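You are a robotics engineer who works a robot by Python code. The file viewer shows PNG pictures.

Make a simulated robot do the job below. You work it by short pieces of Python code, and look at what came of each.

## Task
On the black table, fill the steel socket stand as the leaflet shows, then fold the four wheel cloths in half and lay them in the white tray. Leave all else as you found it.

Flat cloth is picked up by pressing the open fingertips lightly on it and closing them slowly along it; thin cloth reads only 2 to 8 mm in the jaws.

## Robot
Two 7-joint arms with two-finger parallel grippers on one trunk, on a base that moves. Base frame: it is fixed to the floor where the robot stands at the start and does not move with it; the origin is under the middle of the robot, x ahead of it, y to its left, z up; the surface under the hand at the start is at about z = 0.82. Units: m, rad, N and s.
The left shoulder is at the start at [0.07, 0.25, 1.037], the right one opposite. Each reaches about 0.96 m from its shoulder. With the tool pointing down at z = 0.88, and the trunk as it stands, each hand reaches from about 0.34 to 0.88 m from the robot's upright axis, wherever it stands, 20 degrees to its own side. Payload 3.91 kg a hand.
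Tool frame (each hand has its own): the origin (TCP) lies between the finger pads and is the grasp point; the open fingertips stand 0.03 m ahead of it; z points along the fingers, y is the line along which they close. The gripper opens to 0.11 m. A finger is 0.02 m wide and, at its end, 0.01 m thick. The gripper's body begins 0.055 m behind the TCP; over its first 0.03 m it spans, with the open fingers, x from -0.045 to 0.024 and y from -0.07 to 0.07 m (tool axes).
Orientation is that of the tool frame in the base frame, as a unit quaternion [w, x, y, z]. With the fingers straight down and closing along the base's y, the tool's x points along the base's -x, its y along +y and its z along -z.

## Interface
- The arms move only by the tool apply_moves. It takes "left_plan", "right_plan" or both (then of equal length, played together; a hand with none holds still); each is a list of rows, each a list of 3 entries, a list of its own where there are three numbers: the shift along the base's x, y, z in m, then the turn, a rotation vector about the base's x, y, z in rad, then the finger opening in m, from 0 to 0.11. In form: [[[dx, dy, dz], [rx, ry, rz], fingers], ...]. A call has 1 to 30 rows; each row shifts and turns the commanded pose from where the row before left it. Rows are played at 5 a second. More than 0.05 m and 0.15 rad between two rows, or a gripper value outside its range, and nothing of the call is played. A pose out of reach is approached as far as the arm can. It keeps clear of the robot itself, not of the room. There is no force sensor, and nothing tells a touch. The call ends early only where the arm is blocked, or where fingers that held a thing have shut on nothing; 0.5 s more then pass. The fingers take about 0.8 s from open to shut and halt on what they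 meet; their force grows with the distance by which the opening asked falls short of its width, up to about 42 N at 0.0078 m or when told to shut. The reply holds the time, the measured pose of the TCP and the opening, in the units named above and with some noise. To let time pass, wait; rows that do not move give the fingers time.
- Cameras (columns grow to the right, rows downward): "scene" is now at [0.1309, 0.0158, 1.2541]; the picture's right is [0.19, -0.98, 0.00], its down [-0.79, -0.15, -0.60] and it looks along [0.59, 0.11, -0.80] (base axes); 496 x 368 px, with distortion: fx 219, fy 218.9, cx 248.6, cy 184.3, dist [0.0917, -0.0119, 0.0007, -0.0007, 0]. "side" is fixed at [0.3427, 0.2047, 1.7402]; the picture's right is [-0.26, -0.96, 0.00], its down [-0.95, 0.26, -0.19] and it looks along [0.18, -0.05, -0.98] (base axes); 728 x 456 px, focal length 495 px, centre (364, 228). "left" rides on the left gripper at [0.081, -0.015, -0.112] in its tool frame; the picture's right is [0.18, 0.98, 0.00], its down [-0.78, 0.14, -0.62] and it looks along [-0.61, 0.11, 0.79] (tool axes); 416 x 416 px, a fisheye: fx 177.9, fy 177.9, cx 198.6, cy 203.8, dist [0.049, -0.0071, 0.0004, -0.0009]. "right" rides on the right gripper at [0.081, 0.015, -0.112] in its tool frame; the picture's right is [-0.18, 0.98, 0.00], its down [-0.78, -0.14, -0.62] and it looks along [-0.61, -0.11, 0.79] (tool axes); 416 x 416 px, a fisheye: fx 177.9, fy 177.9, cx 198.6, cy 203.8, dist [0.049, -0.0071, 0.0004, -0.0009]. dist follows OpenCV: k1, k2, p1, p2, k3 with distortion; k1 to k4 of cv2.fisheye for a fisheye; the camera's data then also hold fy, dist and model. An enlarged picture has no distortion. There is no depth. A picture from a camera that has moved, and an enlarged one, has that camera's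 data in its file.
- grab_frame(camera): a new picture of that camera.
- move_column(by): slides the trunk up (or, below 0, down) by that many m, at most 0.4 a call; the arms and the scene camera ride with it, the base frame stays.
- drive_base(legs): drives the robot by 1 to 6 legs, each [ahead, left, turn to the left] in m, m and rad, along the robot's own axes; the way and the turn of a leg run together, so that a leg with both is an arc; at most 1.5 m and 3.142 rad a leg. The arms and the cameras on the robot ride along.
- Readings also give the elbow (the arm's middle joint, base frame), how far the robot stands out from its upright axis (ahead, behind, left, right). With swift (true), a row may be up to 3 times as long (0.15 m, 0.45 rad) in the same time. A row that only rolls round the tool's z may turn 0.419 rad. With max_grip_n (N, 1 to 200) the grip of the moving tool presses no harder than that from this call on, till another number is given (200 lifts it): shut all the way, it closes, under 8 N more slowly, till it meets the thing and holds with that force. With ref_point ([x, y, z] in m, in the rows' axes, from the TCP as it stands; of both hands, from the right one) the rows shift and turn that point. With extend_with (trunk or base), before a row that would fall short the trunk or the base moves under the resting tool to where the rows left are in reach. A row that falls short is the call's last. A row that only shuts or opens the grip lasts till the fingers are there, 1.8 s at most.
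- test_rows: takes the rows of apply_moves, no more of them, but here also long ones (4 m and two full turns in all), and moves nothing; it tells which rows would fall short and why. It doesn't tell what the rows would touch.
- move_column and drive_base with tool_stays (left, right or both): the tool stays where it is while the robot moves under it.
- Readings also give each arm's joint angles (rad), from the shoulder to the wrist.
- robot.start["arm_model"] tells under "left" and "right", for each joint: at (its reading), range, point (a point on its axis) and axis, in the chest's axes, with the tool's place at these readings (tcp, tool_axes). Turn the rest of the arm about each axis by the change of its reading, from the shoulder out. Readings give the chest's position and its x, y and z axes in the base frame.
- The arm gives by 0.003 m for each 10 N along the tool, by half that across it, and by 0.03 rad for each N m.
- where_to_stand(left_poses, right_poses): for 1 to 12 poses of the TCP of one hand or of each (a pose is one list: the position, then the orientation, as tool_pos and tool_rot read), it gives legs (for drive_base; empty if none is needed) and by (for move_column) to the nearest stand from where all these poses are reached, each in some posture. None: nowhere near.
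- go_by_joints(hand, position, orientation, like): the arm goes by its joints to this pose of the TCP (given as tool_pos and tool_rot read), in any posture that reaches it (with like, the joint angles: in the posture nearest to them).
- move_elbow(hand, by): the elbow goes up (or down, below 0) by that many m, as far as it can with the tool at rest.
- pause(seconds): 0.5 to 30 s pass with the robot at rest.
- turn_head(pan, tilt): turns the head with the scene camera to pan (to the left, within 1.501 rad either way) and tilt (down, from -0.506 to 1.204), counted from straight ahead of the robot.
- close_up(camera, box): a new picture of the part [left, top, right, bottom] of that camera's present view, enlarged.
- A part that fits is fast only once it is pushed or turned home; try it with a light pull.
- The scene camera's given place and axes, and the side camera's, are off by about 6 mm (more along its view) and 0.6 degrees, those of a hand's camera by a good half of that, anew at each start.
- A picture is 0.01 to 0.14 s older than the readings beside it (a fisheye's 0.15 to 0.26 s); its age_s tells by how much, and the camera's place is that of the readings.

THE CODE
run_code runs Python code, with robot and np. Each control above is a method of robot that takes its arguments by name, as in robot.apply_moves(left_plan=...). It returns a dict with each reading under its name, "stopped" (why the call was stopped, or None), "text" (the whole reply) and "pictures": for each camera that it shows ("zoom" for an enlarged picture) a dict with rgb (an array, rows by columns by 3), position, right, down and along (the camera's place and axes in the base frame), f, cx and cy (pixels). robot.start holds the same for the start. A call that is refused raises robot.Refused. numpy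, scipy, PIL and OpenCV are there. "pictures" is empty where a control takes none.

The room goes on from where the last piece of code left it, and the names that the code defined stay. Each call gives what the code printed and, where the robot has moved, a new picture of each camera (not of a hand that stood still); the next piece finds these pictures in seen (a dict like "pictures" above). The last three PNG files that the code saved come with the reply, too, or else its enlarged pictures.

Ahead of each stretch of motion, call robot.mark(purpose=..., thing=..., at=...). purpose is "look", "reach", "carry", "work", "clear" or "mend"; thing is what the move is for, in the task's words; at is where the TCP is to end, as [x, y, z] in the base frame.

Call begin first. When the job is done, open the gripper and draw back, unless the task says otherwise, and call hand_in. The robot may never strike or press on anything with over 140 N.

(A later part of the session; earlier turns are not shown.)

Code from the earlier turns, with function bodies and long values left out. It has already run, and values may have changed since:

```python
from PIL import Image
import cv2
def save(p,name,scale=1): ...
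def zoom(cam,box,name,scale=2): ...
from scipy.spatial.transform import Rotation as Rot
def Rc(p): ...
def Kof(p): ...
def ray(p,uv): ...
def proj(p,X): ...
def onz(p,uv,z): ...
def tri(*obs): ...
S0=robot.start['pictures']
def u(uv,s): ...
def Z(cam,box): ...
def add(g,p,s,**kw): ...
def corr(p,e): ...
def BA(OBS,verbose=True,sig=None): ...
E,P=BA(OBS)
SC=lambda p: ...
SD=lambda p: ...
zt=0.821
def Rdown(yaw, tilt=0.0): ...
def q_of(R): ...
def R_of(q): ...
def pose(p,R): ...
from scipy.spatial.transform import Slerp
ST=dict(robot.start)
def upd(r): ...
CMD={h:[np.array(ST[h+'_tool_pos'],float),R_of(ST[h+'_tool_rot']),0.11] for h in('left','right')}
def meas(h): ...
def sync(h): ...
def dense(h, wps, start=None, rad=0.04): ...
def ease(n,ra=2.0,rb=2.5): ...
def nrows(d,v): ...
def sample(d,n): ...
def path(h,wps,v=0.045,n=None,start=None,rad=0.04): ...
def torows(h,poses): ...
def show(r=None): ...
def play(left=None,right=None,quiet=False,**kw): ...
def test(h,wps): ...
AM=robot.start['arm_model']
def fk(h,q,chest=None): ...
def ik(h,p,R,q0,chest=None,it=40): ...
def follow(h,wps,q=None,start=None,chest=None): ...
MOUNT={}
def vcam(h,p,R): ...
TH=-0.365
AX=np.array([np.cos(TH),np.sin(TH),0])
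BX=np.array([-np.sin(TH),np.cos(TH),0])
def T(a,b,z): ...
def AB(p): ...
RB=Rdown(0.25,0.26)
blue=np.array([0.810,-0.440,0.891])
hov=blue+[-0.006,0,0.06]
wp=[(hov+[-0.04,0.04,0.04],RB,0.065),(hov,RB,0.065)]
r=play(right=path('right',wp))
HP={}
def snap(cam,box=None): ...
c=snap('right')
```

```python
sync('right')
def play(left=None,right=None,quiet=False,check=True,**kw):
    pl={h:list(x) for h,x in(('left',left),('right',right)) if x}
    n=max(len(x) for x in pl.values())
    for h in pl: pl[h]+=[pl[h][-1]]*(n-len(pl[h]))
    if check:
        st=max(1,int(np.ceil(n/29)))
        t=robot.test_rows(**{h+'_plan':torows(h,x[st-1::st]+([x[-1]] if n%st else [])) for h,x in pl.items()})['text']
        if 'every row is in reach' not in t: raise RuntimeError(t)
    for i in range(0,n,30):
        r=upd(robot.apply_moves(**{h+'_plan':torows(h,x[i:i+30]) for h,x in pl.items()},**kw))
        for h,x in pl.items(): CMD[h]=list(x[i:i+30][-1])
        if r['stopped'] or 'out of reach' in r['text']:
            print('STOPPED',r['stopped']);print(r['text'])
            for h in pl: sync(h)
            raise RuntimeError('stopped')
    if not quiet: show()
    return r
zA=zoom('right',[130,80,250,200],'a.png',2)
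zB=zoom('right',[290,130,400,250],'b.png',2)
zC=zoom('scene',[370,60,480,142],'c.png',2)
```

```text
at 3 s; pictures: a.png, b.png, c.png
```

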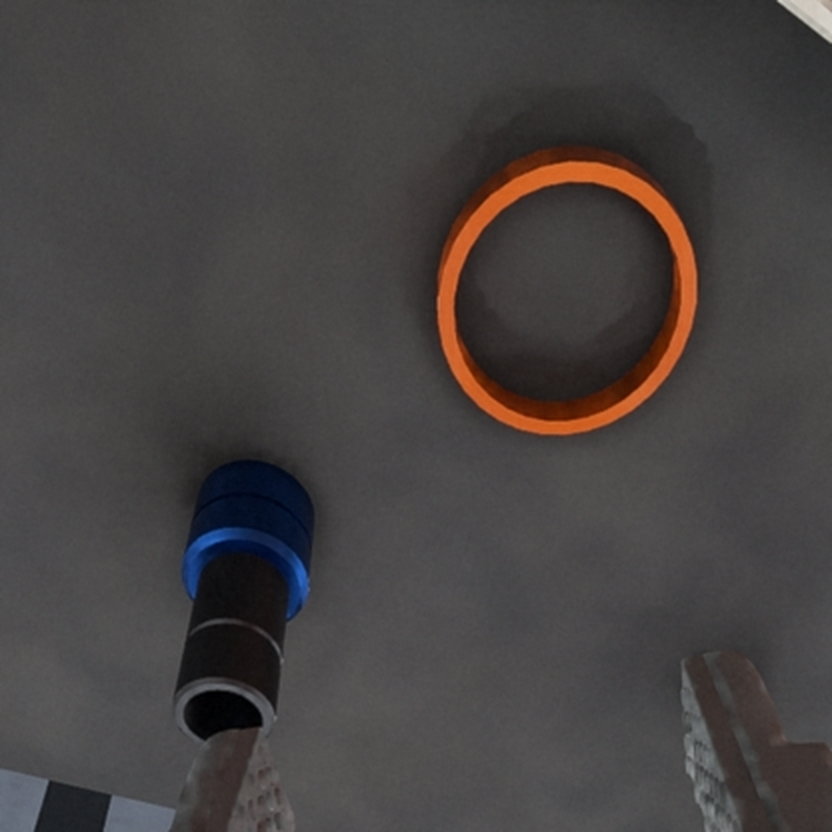

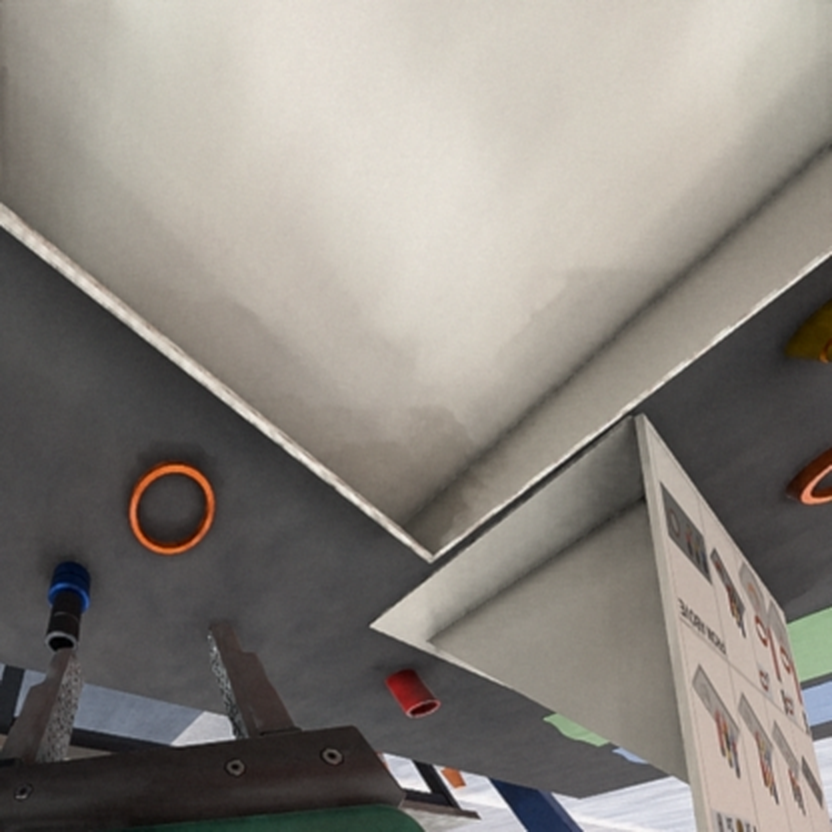

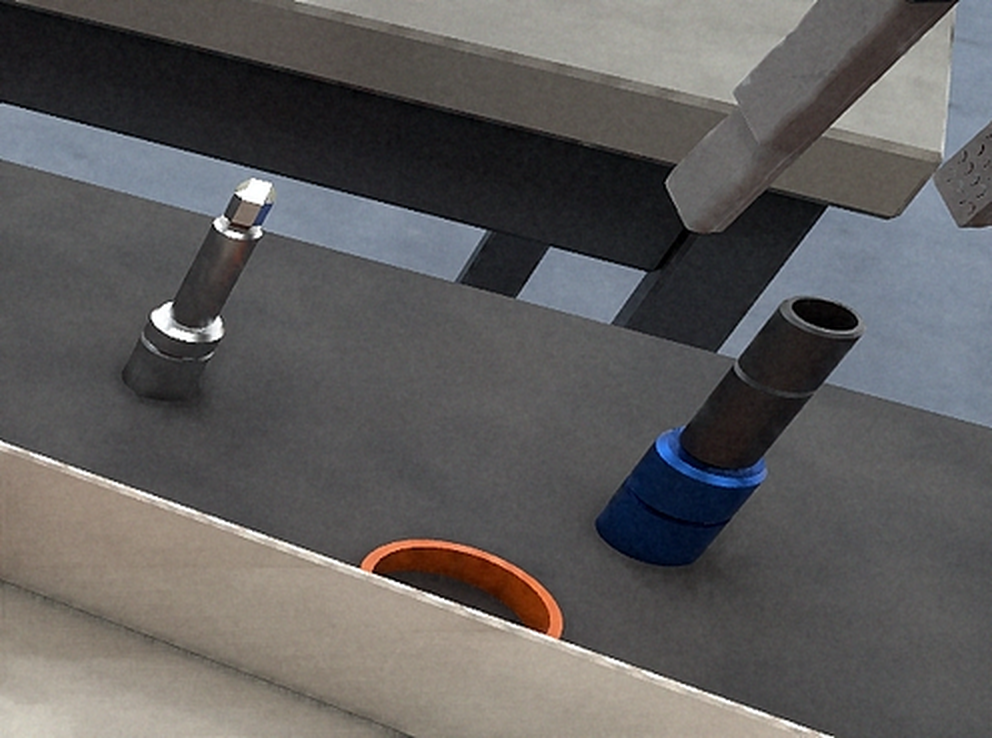

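```python
from scipy.ndimage import map_coordinates, gaussian_filter
def circ(c,r,ang,R=None):
    v=np.c_[r*np.cos(ang),r*np.sin(ang),0*ang]
    return np.array(c)+(v if R is None else R.apply(v))
def overlay(p,name,curves=(),points=(),scale=2):
    im=np.array(Image.fromarray(np.asarray(p['rgb']).astype(np.uint8)).resize((int(p['rgb'].shape[1]*scale),int(p['rgb'].shape[0]*scale)),Image.LANCZOS))
    for cv in curves:
        for q in np.atleast_2d(proj(p,cv))*scale:
            if np.all(np.abs(q)<1e4): cv2.circle(im,(int(q[0]),int(q[1])),1,(0,255,0),-1)
    for X in points:
        q=proj(p,X)*scale
        if np.all(np.abs(q)<1e4): cv2.drawMarker(im,(int(q[0]),int(q[1])),(255,0,255),cv2.MARKER_CROSS,14,1)
    Image.fromarray(im).save(name)
ANG=np.linspace(0,2*np.pi,48,endpoint=False)
# mount error in tool frame from first adjustment
ME={}
for h in('left','right'):
    R=R_of(robot.start[h+'_tool_rot']);e=E[h+'0'];ME[h]=np.r_[R.inv().apply(e[:3]),R.inv().apply(e[3:])];print(h,ME[h])
def HC(h,p,R=None):
    R=R or meas(h)[1];return corr(p,np.r_[R.apply(ME[h][:3]),R.apply(ME[h][3:])])
p,R=meas('right');w=ST['right_gripper_width']
a=HC('right',zA)
for cam in(zA,a):
    print('tips',[ (proj(cam,p+R.apply([x,s*w/2,0.03]))*2).round(0) for s in(1,-1) for x in(0.005,-0.005)])
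print('blue top',onz(a,u((225,710),2),zt+0.085),onz(SC(zC),u((822,318),2),zt+0.085),tri((a,u((225,710),2)),(SC(zC),u((822,318),2))))
print('ring2',onz(a,u((567,297),2),zt+0.010))
b=HC('right',zB)
rs=onz(b,u((423,709),2),zt+0.05);print('red sleeve',rs,AB(rs),AB(onz(b,u((402,677),2),zt)))
for n,q in dict(footback=(371,626),footfront=(640,416),rib=(428,641)).items(): print(n,AB(onz(b,u(q,2),zt+0.003)))
overlay(a,'a.png',[circ((0.8095,-0.4395,zt+0.085),0.011,ANG),circ((0.8095,-0.4395,zt),0.014,ANG),circ((0.8095,-0.4395,zt+0.03),0.014,ANG)],[p+R.apply([x,s*w/2,0.03]) for s in(1,-1) for x in(0.005,-0.005)])
```

```text
left [-0.0025 -0.0029 -0.0004 -0.0033 -0.0021  0.0007]
right [-0.0002  0.003   0.0027  0.0018  0.009   0.0008]
tips [array([687., 655.]), array([690., 710.]), array([281., 721.]), array([299., 771.])]
tips [array([673., 674.]), array([677., 729.]), array([264., 739.]), array([283., 790.])]
blue top [ 0.811  -0.4414  0.906 ] [ 0.8071 -0.4371  0.906 ] (array([ 0.8151, -0.4424,  0.9018]), [0.0, 0.0])
ring2 [ 0.7479 -0.362   0.831 ]
red sleeve [ 0.9482 -0.0313  0.871 ] [0.8969 0.3092 0.871 ] [0.8956 0.3094 0.821 ]
footback [0.8503 0.1839 0.824 ]
footfront [0.6588 0.1842 0.824 ]
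rib [0.84   0.2675 0.824 ]
at 3 s; pictures: a.png
```

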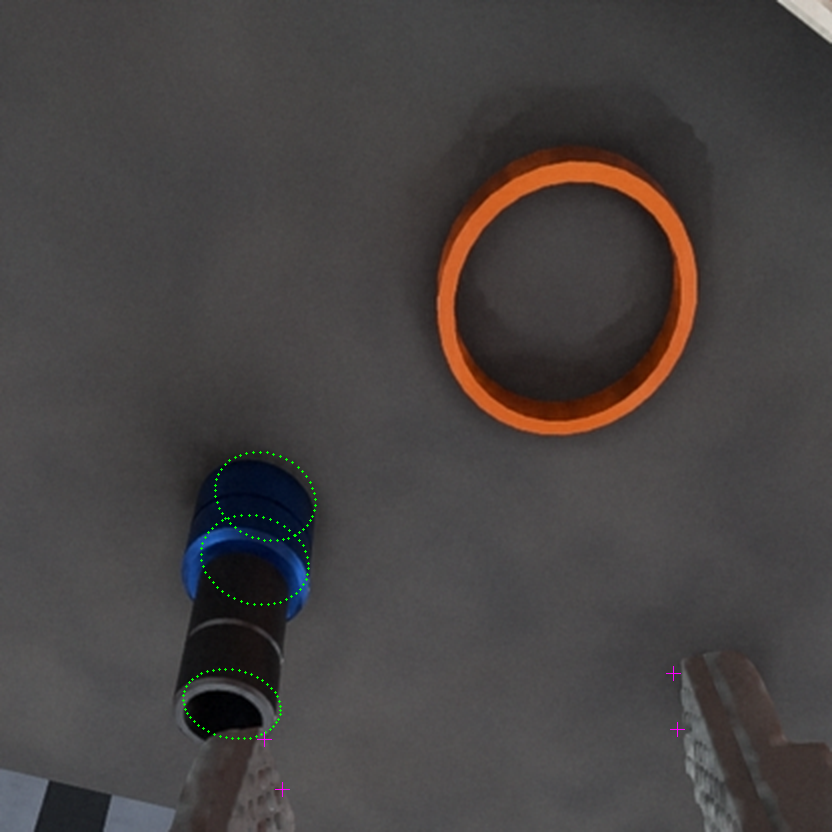

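```python
RB=Rdown(-0.12,0.26)
blue=np.array([0.813,-0.4412,0.891])
robot.mark(purpose='reach',thing='blue socket',at=list(blue))
r=play(right=path('right',[(blue+[-0.012,0.002,0.065],RB,0.06),(blue,RB,0.06)],v=0.035))
print(ST['right_joint angles'])
zA=zoom('right',[135,115,255,235],'a.png',2)
zC=zoom('scene',[410,55,496,130],'c.png',2)
```

```text
left [0.5925 0.3819 0.9885] err [ 0.2 -0.7  0.2] rot [0. 0. 0.] w 0.1099 elbow [0.278, 0.5799, 1.1289]
right [ 0.8124 -0.4413  0.8904] err [-0.6 -0.1 -0.6] rot [0.0015 0.0008 0.0011] w 0.06 elbow [0.393, -0.4859, 1.058]
[1.634, 0.681, -1.581, 0.871, -1.63, 1.374, -2.827]
at 5 s; pictures: scene, right, side, a.png, c.png
```

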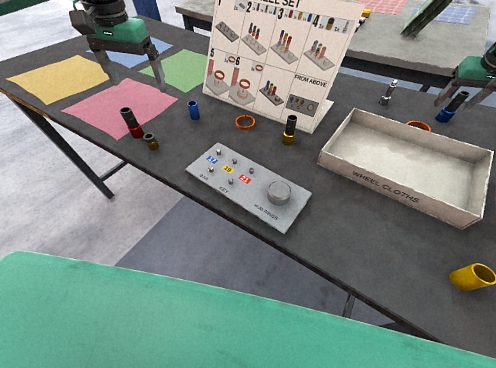

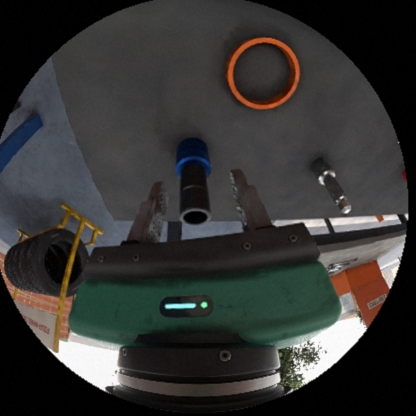

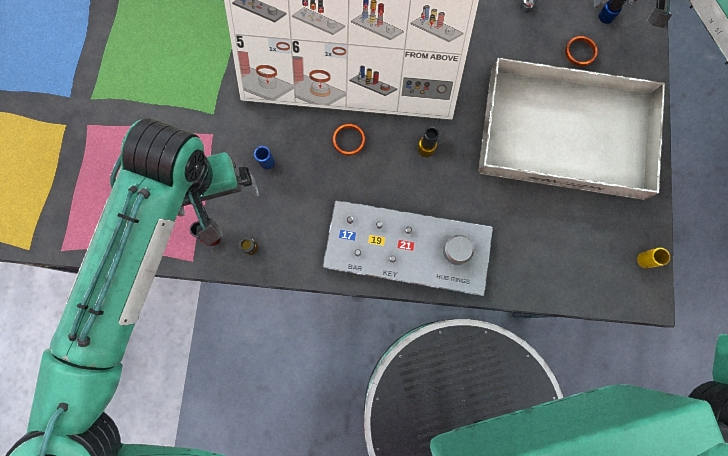

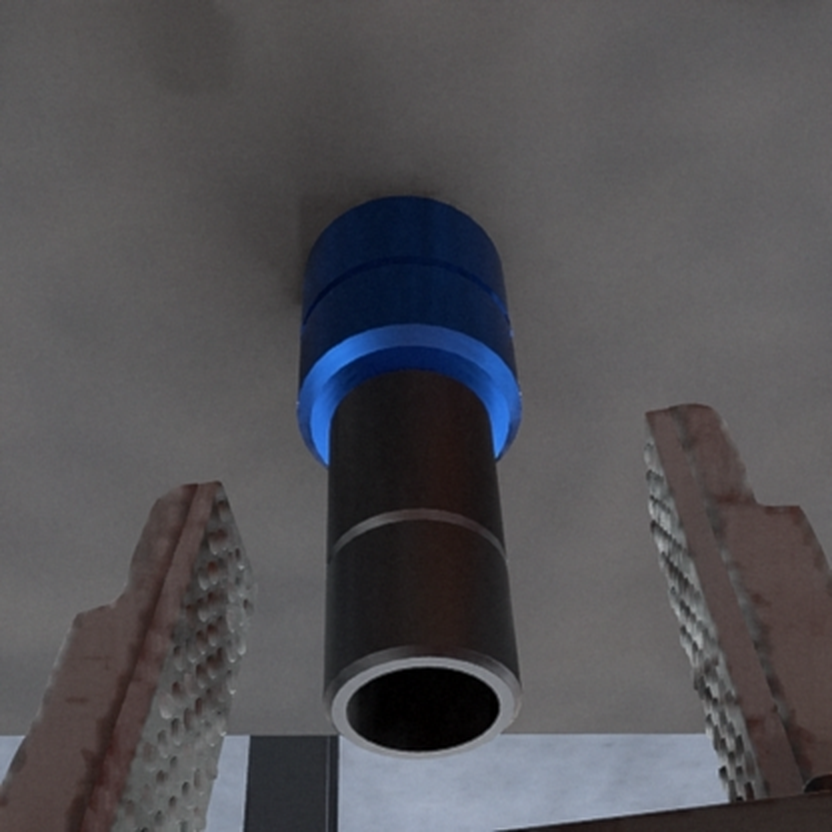

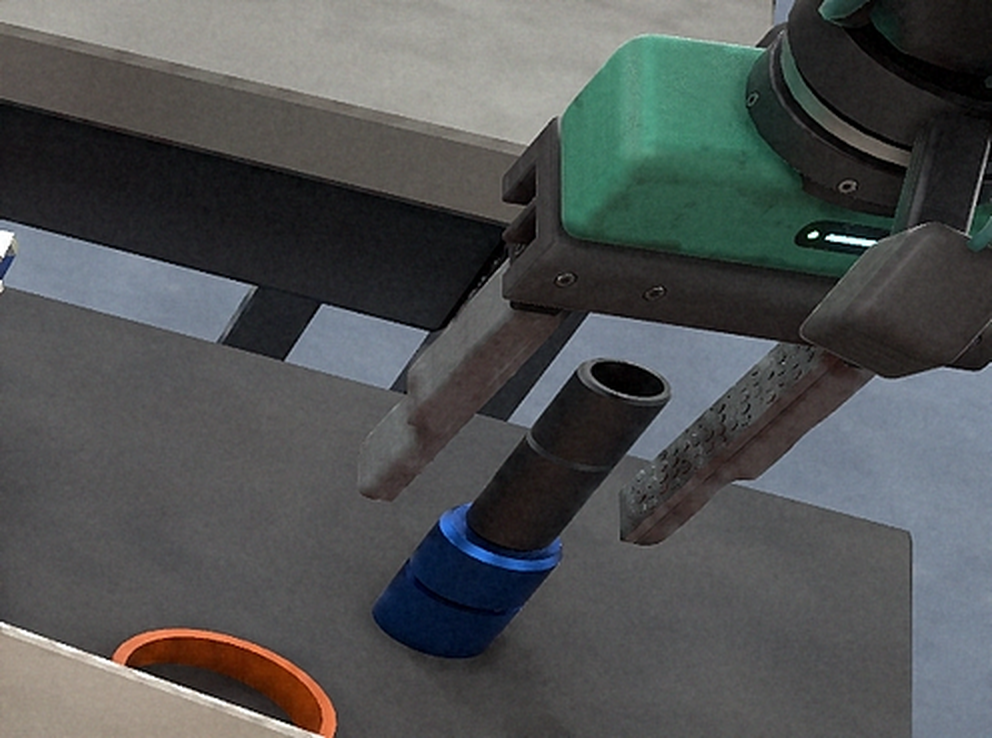

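```python
a2=HC('right',zA);p,R=meas('right');w=ST['right_gripper_width']
X=tri((a,u((225,710),2)),(a2,u((423,707),2)));print(X)
top=onz(a2,u((423,707),2),zt+0.085);print(top,R.inv().apply(top-p))
top=onz(a2,u((423,707),2),zt+0.083);print(top,R.inv().apply(top-p))
print('near bottom',onz(a2,u((400,195),2),zt))
overlay(a2,'a.png',[circ((0.8135,-0.4418,zt+0.084),0.011,ANG),circ((0.8135,-0.4418,zt),0.016,ANG),circ((0.8135,-0.4418,zt+0.03),0.016,ANG)],[p+R.apply([x,s*w/2,z]) for s in(1,-1) for x,z in((0.005,0.03),(-0.005,0.03),(0.01,0),(-0.01,0))])
zb2=zoom('right',[295,145,365,225],'b.png',2);barpic=HC('right',zb2)
zr3=zoom('right',[220,30,310,120],'c.png',2);ringpic=HC('right',zr3)
```

```text
(array([ 0.813 , -0.4422,  0.9038]), [0.0002, 0.0002])
[ 0.8097 -0.4415  0.906 ] [-0.0015 -0.0005 -0.0158]
[ 0.8126 -0.4423  0.904 ] [-0.0038 -0.001  -0.0131]
near bottom [ 0.7977 -0.4383  0.821 ]
at 5 s; pictures: a.png, b.png, c.png
```

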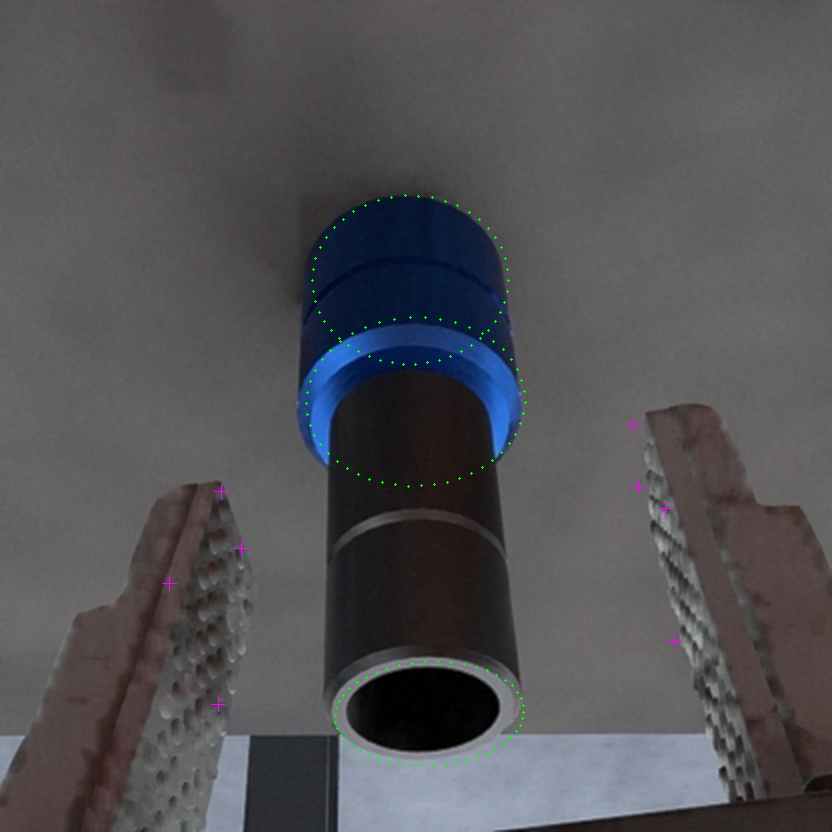

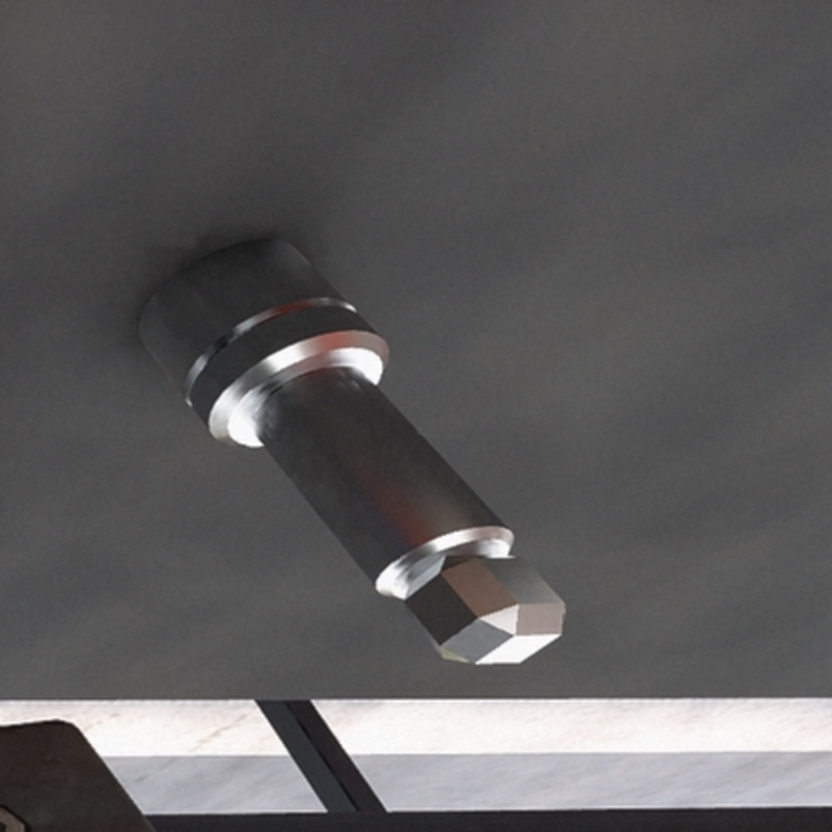

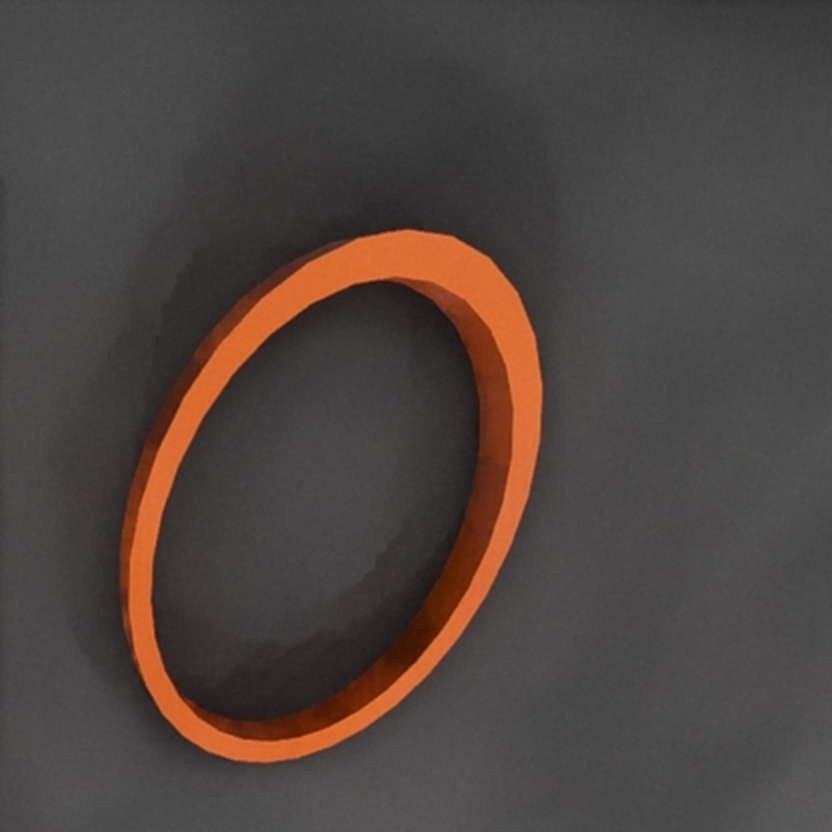

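```python
g=blue+RB.apply([0,-0.0015,0])
def hold(h,n,g=None,p=None):
    return [(CMD[h][0].copy() if p is None else np.array(p,float),CMD[h][1],CMD[h][2] if g is None else g)]*n
r=play(right=[(g,RB,0.04),(g,RB,0.025),(g,RB,0.0),(g,RB,0.0)],check=False)
zA=zoom('right',[135,115,255,235],'a.png',2)
RS=Rdown(0.9,0.26)
hv=np.array([0.5327,0.1793,0.937])
wp=[(g+[-0.005,0,0.10],),((0.58,-0.10,1.01),Rdown(0.25,0.26)),(hv+[0,-0.01,0.045],RS),(hv,RS)]
test('right',wp)
```

```text
left [0.5925 0.382  0.9884] err [ 0.2 -0.6  0.1] rot [0. 0. 0.] w 0.1099 elbow [0.278, 0.5799, 1.1289]
right [ 0.8121 -0.4426  0.8908] err [-0.7204  0.0892 -0.2   ] rot [-0.0004  0.0029  0.0009] w 0.0232 elbow [0.393, -0.4859, 1.058]
right every row is in reach
at 6 s; pictures: scene, right, side, a.png
```

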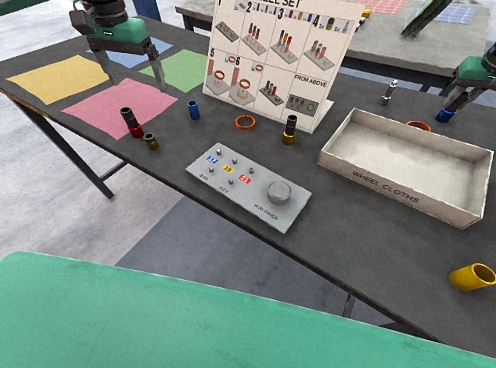

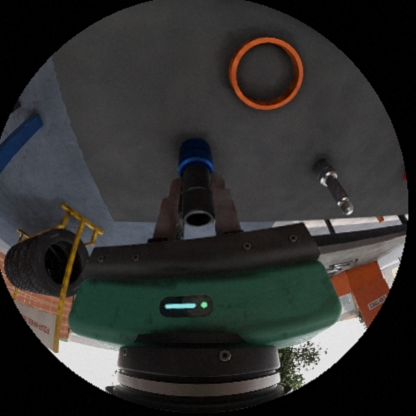

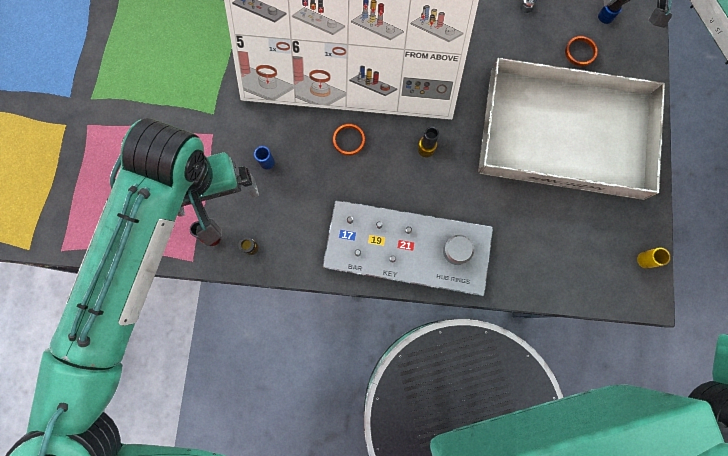

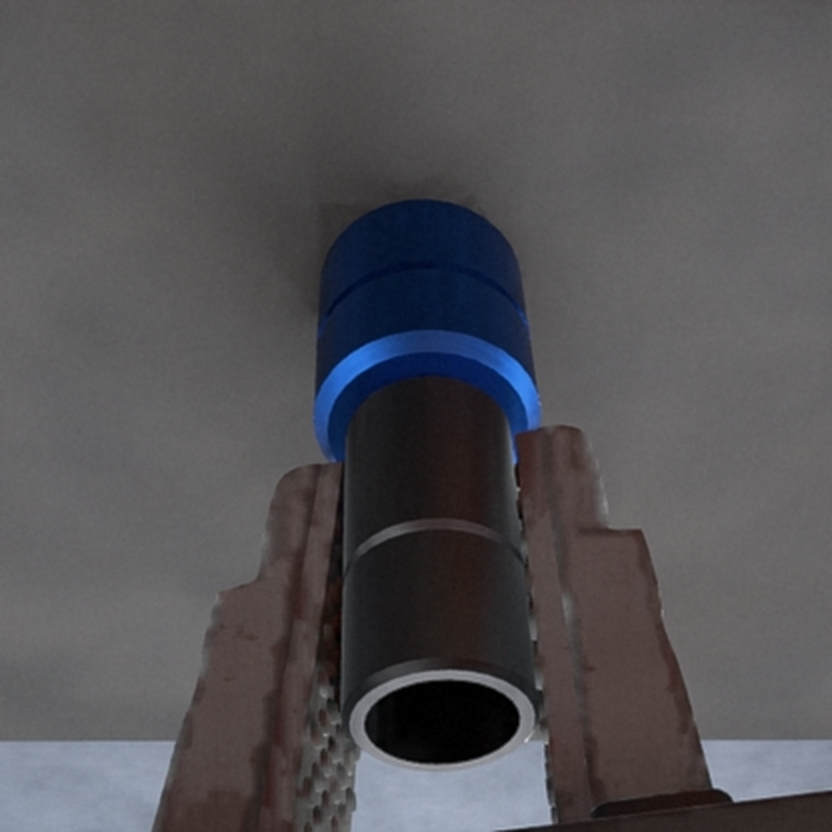

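```python
gripic=zA
robot.mark(purpose='carry',thing='blue socket',at=[0.5327,0.1793,0.905])
r=play(right=path('right',wp))
print(ST['right_joint angles'])
zA=zoom('right',[135,95,255,235],'a.png',2)
zC=zoom('scene',[180,110,263,190],'c.png',2)
```

```text
left [0.5925 0.3828 0.9879] err [ 0.2  0.2 -0.4] rot [0. 0. 0.] w 0.1099 elbow [0.2789, 0.5787, 1.1291]
right [0.5327 0.1793 0.9369] err [ 0.   0.  -0.1] rot [-0.0033  0.0042  0.004 ] w 0.0232 elbow [0.4651, -0.2292, 1.1019]
[1.733, -0.002, -1.529, 1.522, -1.562, 1.41, -2.506]
at 12 s; pictures: scene, right, side, a.png, c.png
```

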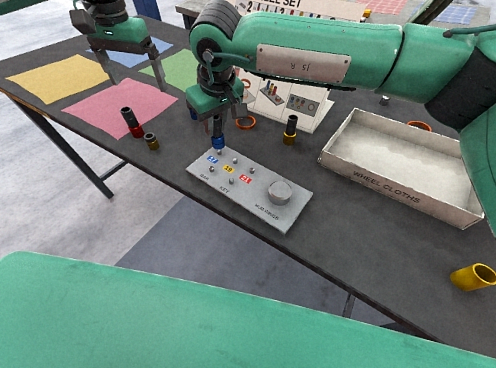

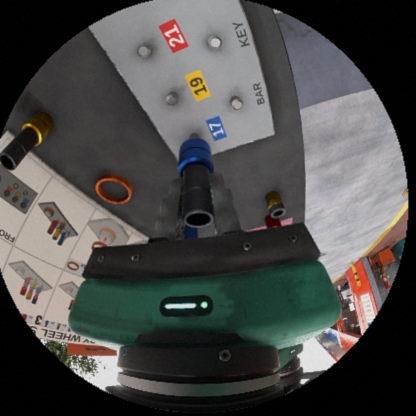

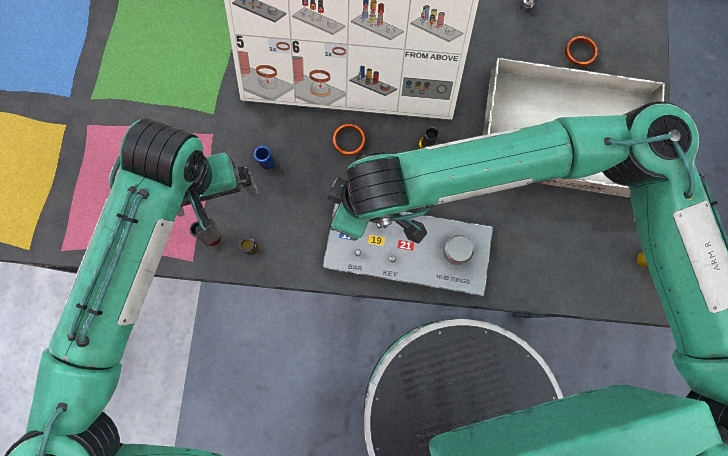

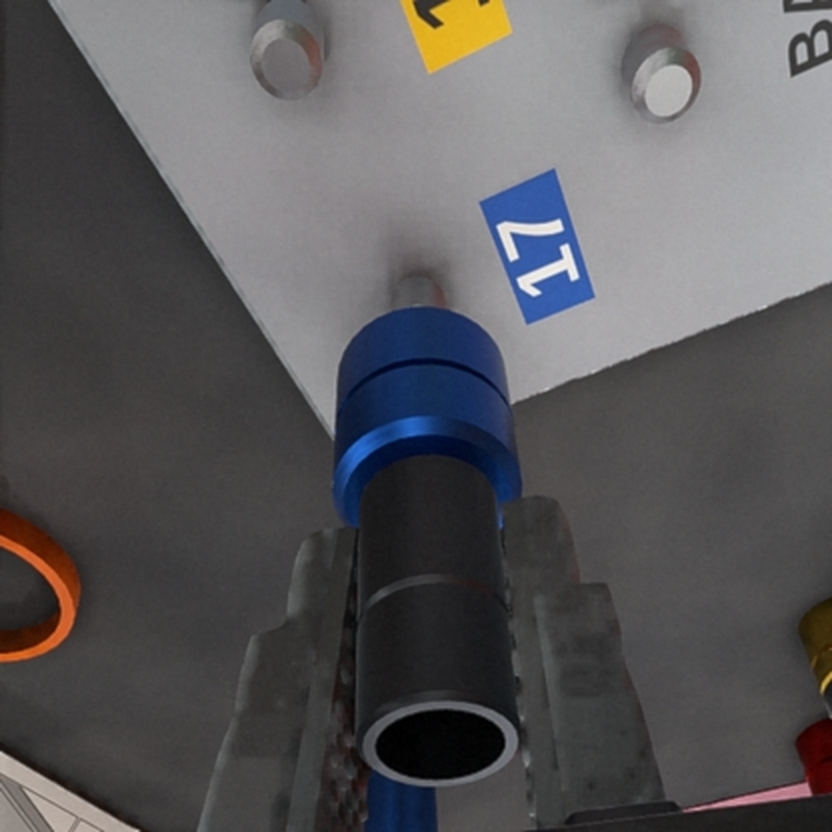

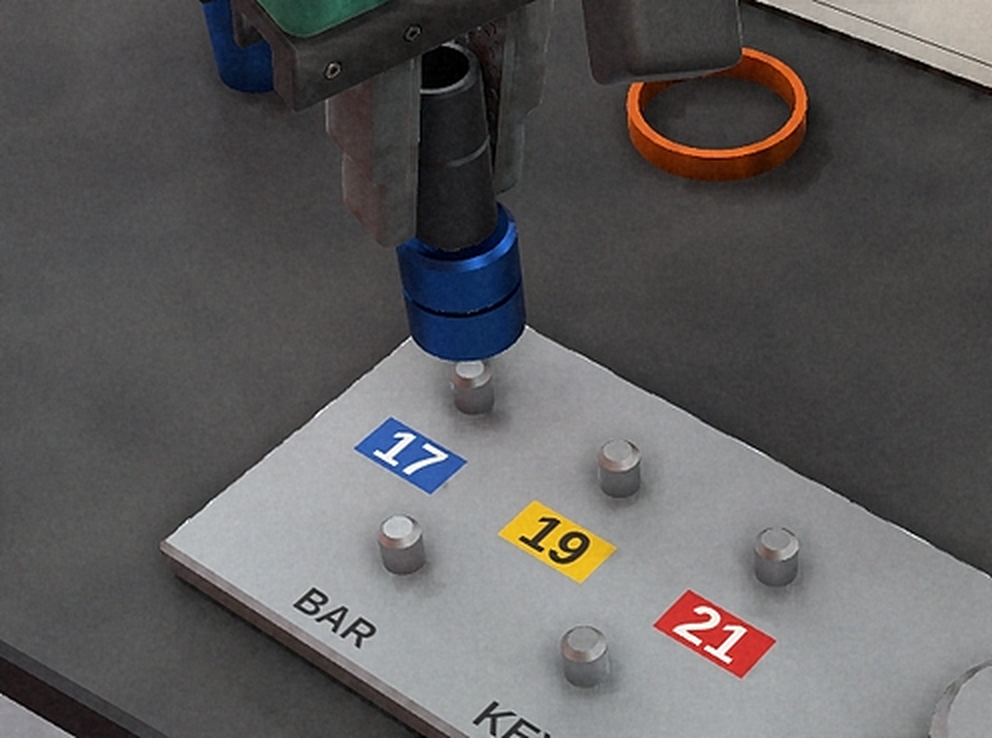

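```python
def latdir(p,c):
    d=np.array(c[:2])-np.array(p['position'][:2]);d=d/np.linalg.norm(d);return np.array([d[1],-d[0],0.]),np.array([d[0],d[1],0.])
def rect(p,c,z0,z1,half=0.025,res=0.0001):
    n,d=latdir(p,c);s=np.arange(-half,half+res/2,res);zz=np.arange(z1,z0,-res)
    X=np.array([c[0],c[1],0])+s[None,:,None]*n+zz[:,None,None]*np.array([0,0,1.])
    uv=proj(p,X.reshape(-1,3))-0.5
    im=np.asarray(p['rgb'],float)
    return np.stack([map_coordinates(im[...,k],[uv[:,1],uv[:,0]],order=1).reshape(len(zz),len(s)) for k in range(3)],-1),s,zz
def sil(p,c,r,z0,z1,tol=0.004,rtol=0.0015):
    im,s,zz=rect(p,c,z0,z1,r+tol+0.003)
    lg=np.sqrt(im+4)
    g=np.linalg.norm(gaussian_filter(lg,(5,1.5,0),order=(0,1,0)),axis=2);g=np.median(g,0)
    best=None
    L=np.where(np.abs(s+r)<tol+rtol)[0];Rr=np.where(np.abs(s-r)<tol+rtol)[0]
    sc=np.sqrt(g[L][:,None]*g[Rr][None,:]);rr=(s[Rr][None,:]-s[L][:,None])/2;cc=(s[Rr][None,:]+s[L][:,None])/2
    sc[(np.abs(rr-r)>rtol)|(np.abs(cc)>tol)]=0
    i,j=np.unravel_index(sc.argmax(),sc.shape)
    return cc[i,j],rr[i,j],sc[i,j]
def align_view(cams,c,segs,zr,name,half=0.025):
    # segs: list of (r,z0,z1); returns per cam lateral offsets, draws them
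    out=[];ims=[]
    for p in cams:
        im,s,zz=rect(p,c,zr[0],zr[1],half);im=np.clip(255*(im/255)**0.75,0,255).astype(np.uint8).copy();res=[]
        for (r,z0,z1,*o) in segs:
            cc,rr,sc=sil(p,c,r,z0,z1,*o);res.append((cc,rr))
            for e in(cc-rr,cc+rr):
                x=int(round((e+half)/0.0001))
                for y in range(int((zr[1]-z1)/0.0001),int((zr[1]-z0)/0.0001),8): cv2.line(im,(x,y),(x,y+3),(0,255,0),1)
        for y in range(0,im.shape[0],12): cv2.line(im,(im.shape[1]//2,y),(im.shape[1]//2,y+3),(255,0,255),1)
        for z in np.arange(np.ceil(zr[0]*100)/100,zr[1],0.01): cv2.putText(im,'-%.2f'%z,(0,int((zr[1]-z)/0.0001)+4),0,0.4,(255,255,0),1)
        print('n',latdir(p,c)[0][:2],'offsets/radii mm',(np.array(res)*1000).round(2).tolist());out.append(res);ims.append(im)
    Image.fromarray(np.hstack(ims)).save(name)
    N=np.array([latdir(p,c)[0][:2] for p in cams]);out=np.array(out)
    return [np.linalg.lstsq(N,out[:,k,0],rcond=None)[0] for k in range(len(segs))]
hA=HC('right',zA);sC=SC(zC)
o=align_view([hA,sC],P['p17'],[(0.006,0.836,0.843),(0.0165,0.872,0.892),(0.0115,0.915,0.945)],(0.82,0.96),'a.png')
print(np.array(o)*1000)
```

```text
n [ 0.6798 -0.7334] offsets/radii mm [[-1.35, 5.85], [-1.3, 16.5], [-0.9, 11.6]]
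n [ 0.3732 -0.9278] offsets/radii mm [[0.2, 5.7], [1.35, 16.35], [2.75, 10.75]]
[[-3.9187 -1.7917]
 [-6.151  -3.9291]
 [-7.9872 -6.1767]]
at 12 s; pictures: a.png
```

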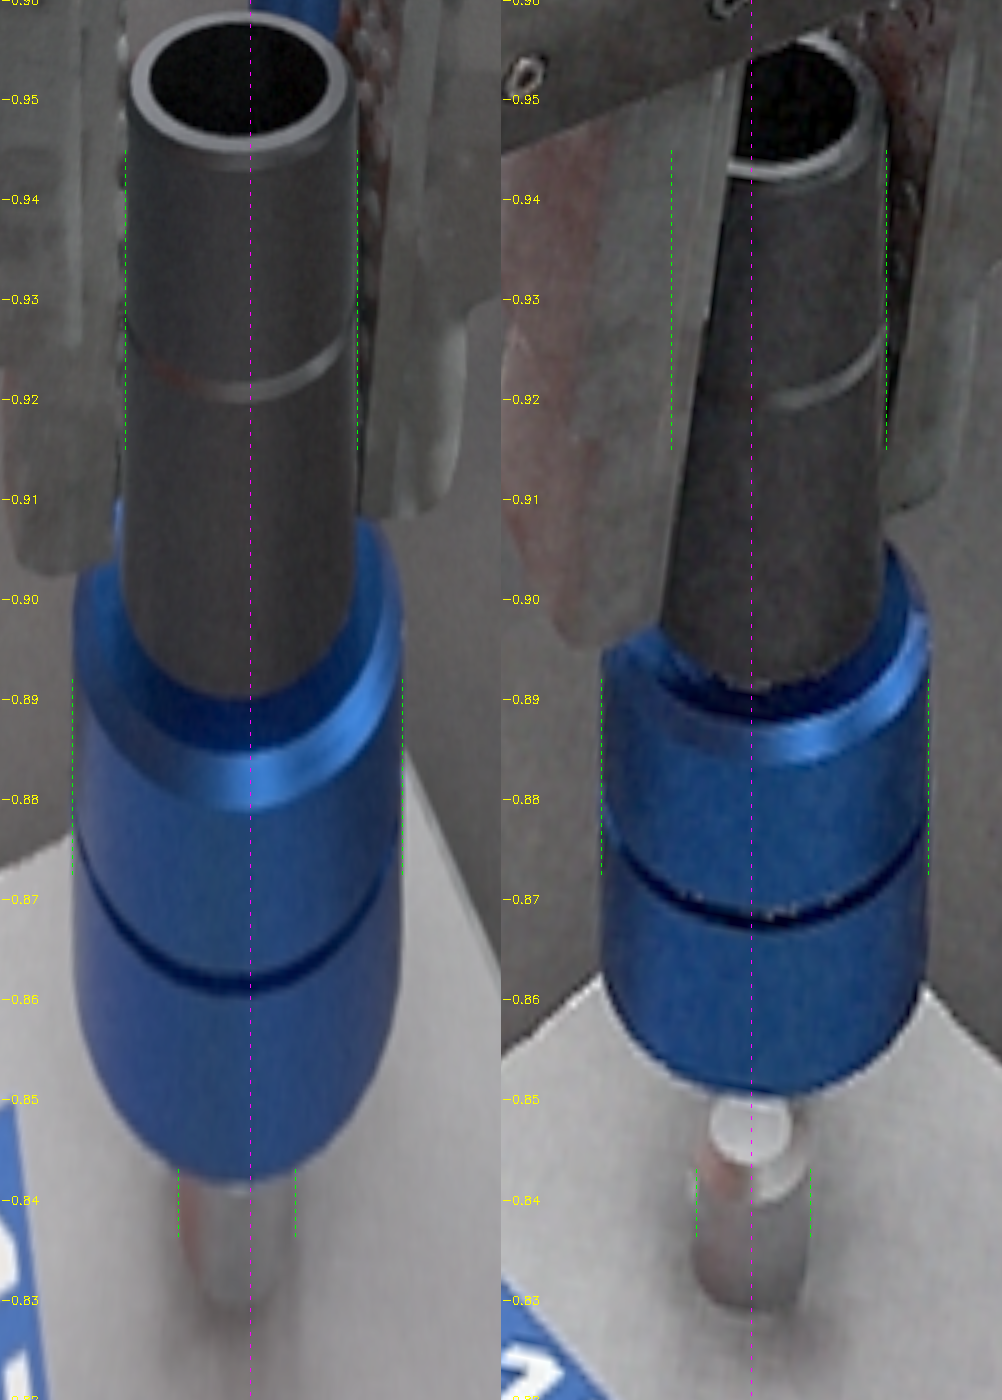

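```python
def boxfor(cam,pts,pad=6):
    c=robot.grab_frame(camera=cam)['pictures'][cam];uv=proj(c,pts);lo=uv.min(0)-pad;hi=uv.max(0)+pad
    H,W=c['rgb'].shape[:2]
    return [int(max(0,lo[0])),int(max(0,lo[1])),int(min(W,hi[0]+1)),int(min(H,hi[1]+1))]
def look(cam,c,z0,z1,r=0.025):
    pts=np.vstack([circ((c[0],c[1],z0),r,ANG),circ((c[0],c[1],z1),r,ANG)])
    z=robot.close_up(camera=cam,box=boxfor(cam,pts))['pictures']['zoom']
    return HC(cam,z) if cam in('left','right') else (SC(z) if cam=='scene' else SD(z))
lA=look('left',P['p17'],0.83,0.93)
o=align_view([hA,sC,lA],P['p17'],[(0.006,0.836,0.843),(0.0165,0.872,0.892)],(0.82,0.94),'a.png')
print(np.array(o)*1000)
```

```text
n [ 0.6798 -0.7334] offsets/radii mm [[-1.35, 5.85], [-1.3, 16.5]]
n [ 0.3732 -0.9278] offsets/radii mm [[0.2, 5.7], [1.35, 16.35]]
n [-0.9949 -0.1005] offsets/radii mm [[1.0, 6.2], [0.25, 16.05]]
[[-1.2241 -0.1474]
 [-0.6682 -0.5834]]
at 12 s; pictures: a.png
```

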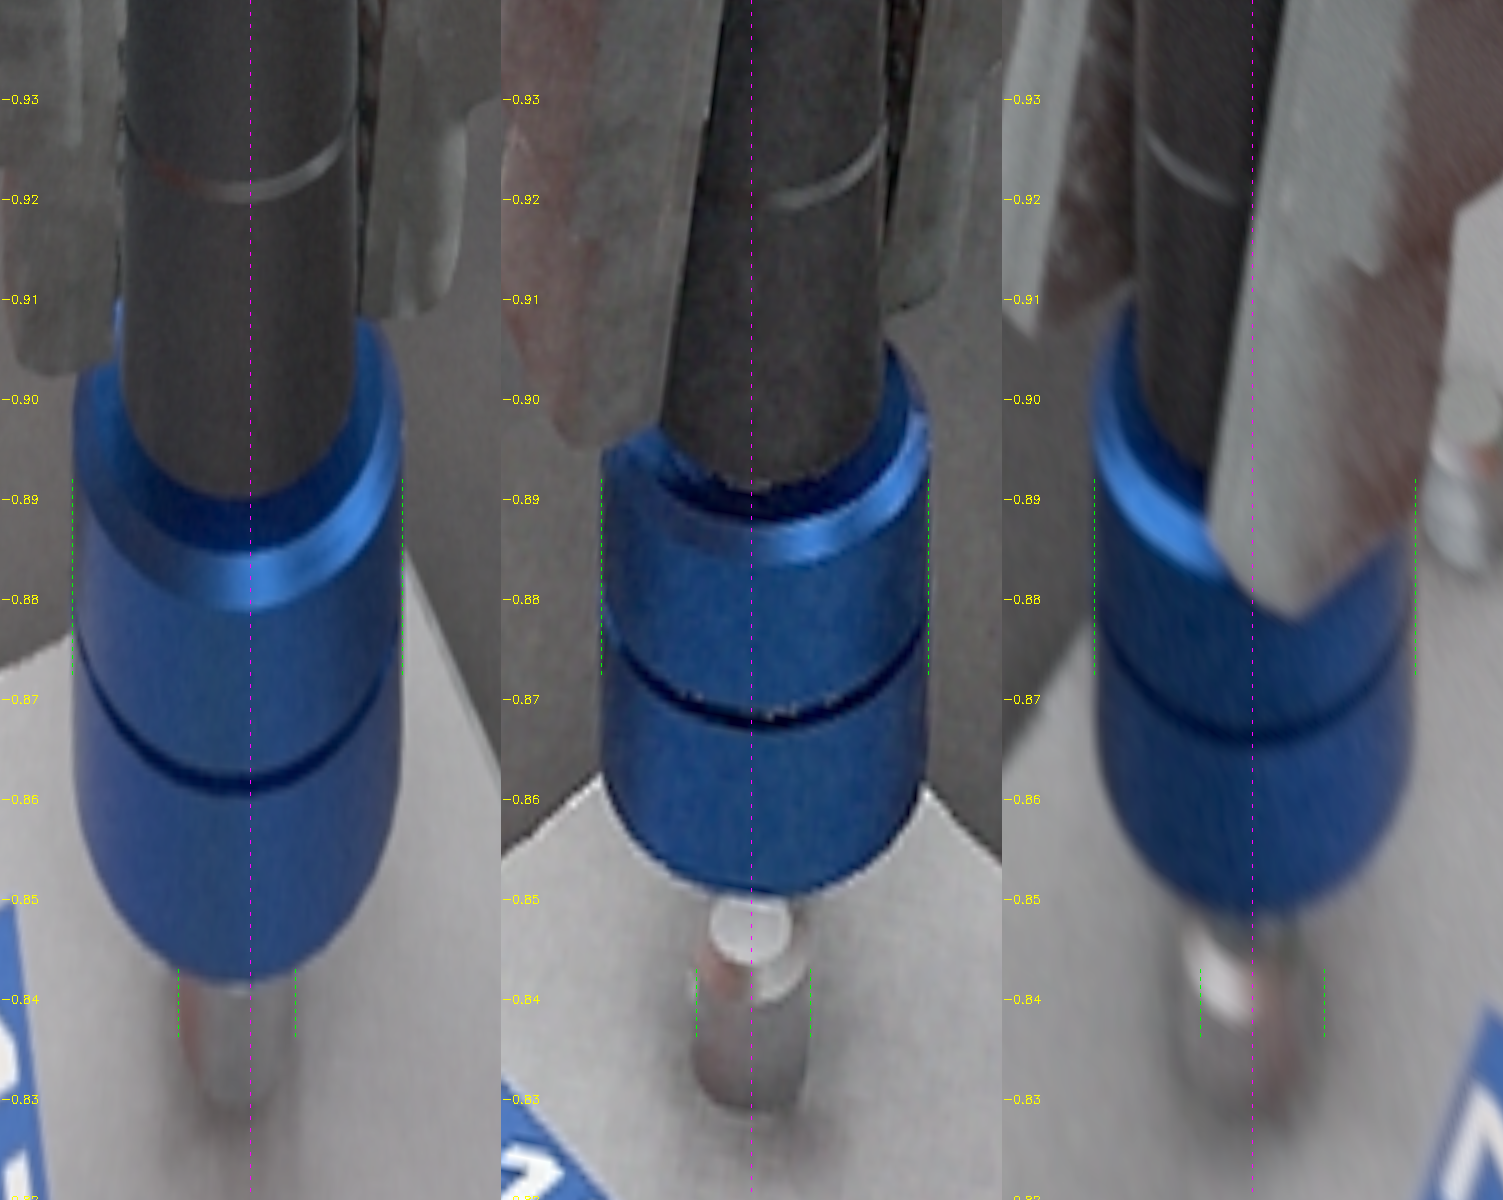

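```python
tgt=hv+[0.0014,0.0016,0]
r=play(right=path('right',[((tgt[0],tgt[1],0.927),),((tgt[0],tgt[1],0.9115),)],v=0.008,rad=0.005),check=False)
hA=look('right',P['p17'],0.83,0.93);sC=look('scene',P['p17'],0.83,0.93);lA=look('left',P['p17'],0.83,0.93)
o=align_view([hA,sC,lA],P['p17'],[(0.0165,0.848,0.868)],(0.81,0.92),'a.png')
```

```text
left [0.5925 0.3829 0.9879] err [ 0.2  0.3 -0.4] rot [0. 0. 0.] w 0.1099 elbow [0.2789, 0.5787, 1.1291]
right [0.5337 0.1807 0.9113] err [-0.4 -0.2 -0.2] rot [-0.0018  0.0049  0.006 ] w 0.0232 elbow [0.4671, -0.229, 1.0891]
n [ 0.6778 -0.7352] offsets/radii mm [[-1.8, 16.2]]
n [ 0.373  -0.9278] offsets/radii mm [[0.75, 16.35]]
n [-0.9949 -0.1004] offsets/radii mm [[-1.15, 16.15]]
at 13 s; pictures: scene, right, side, a.png
```

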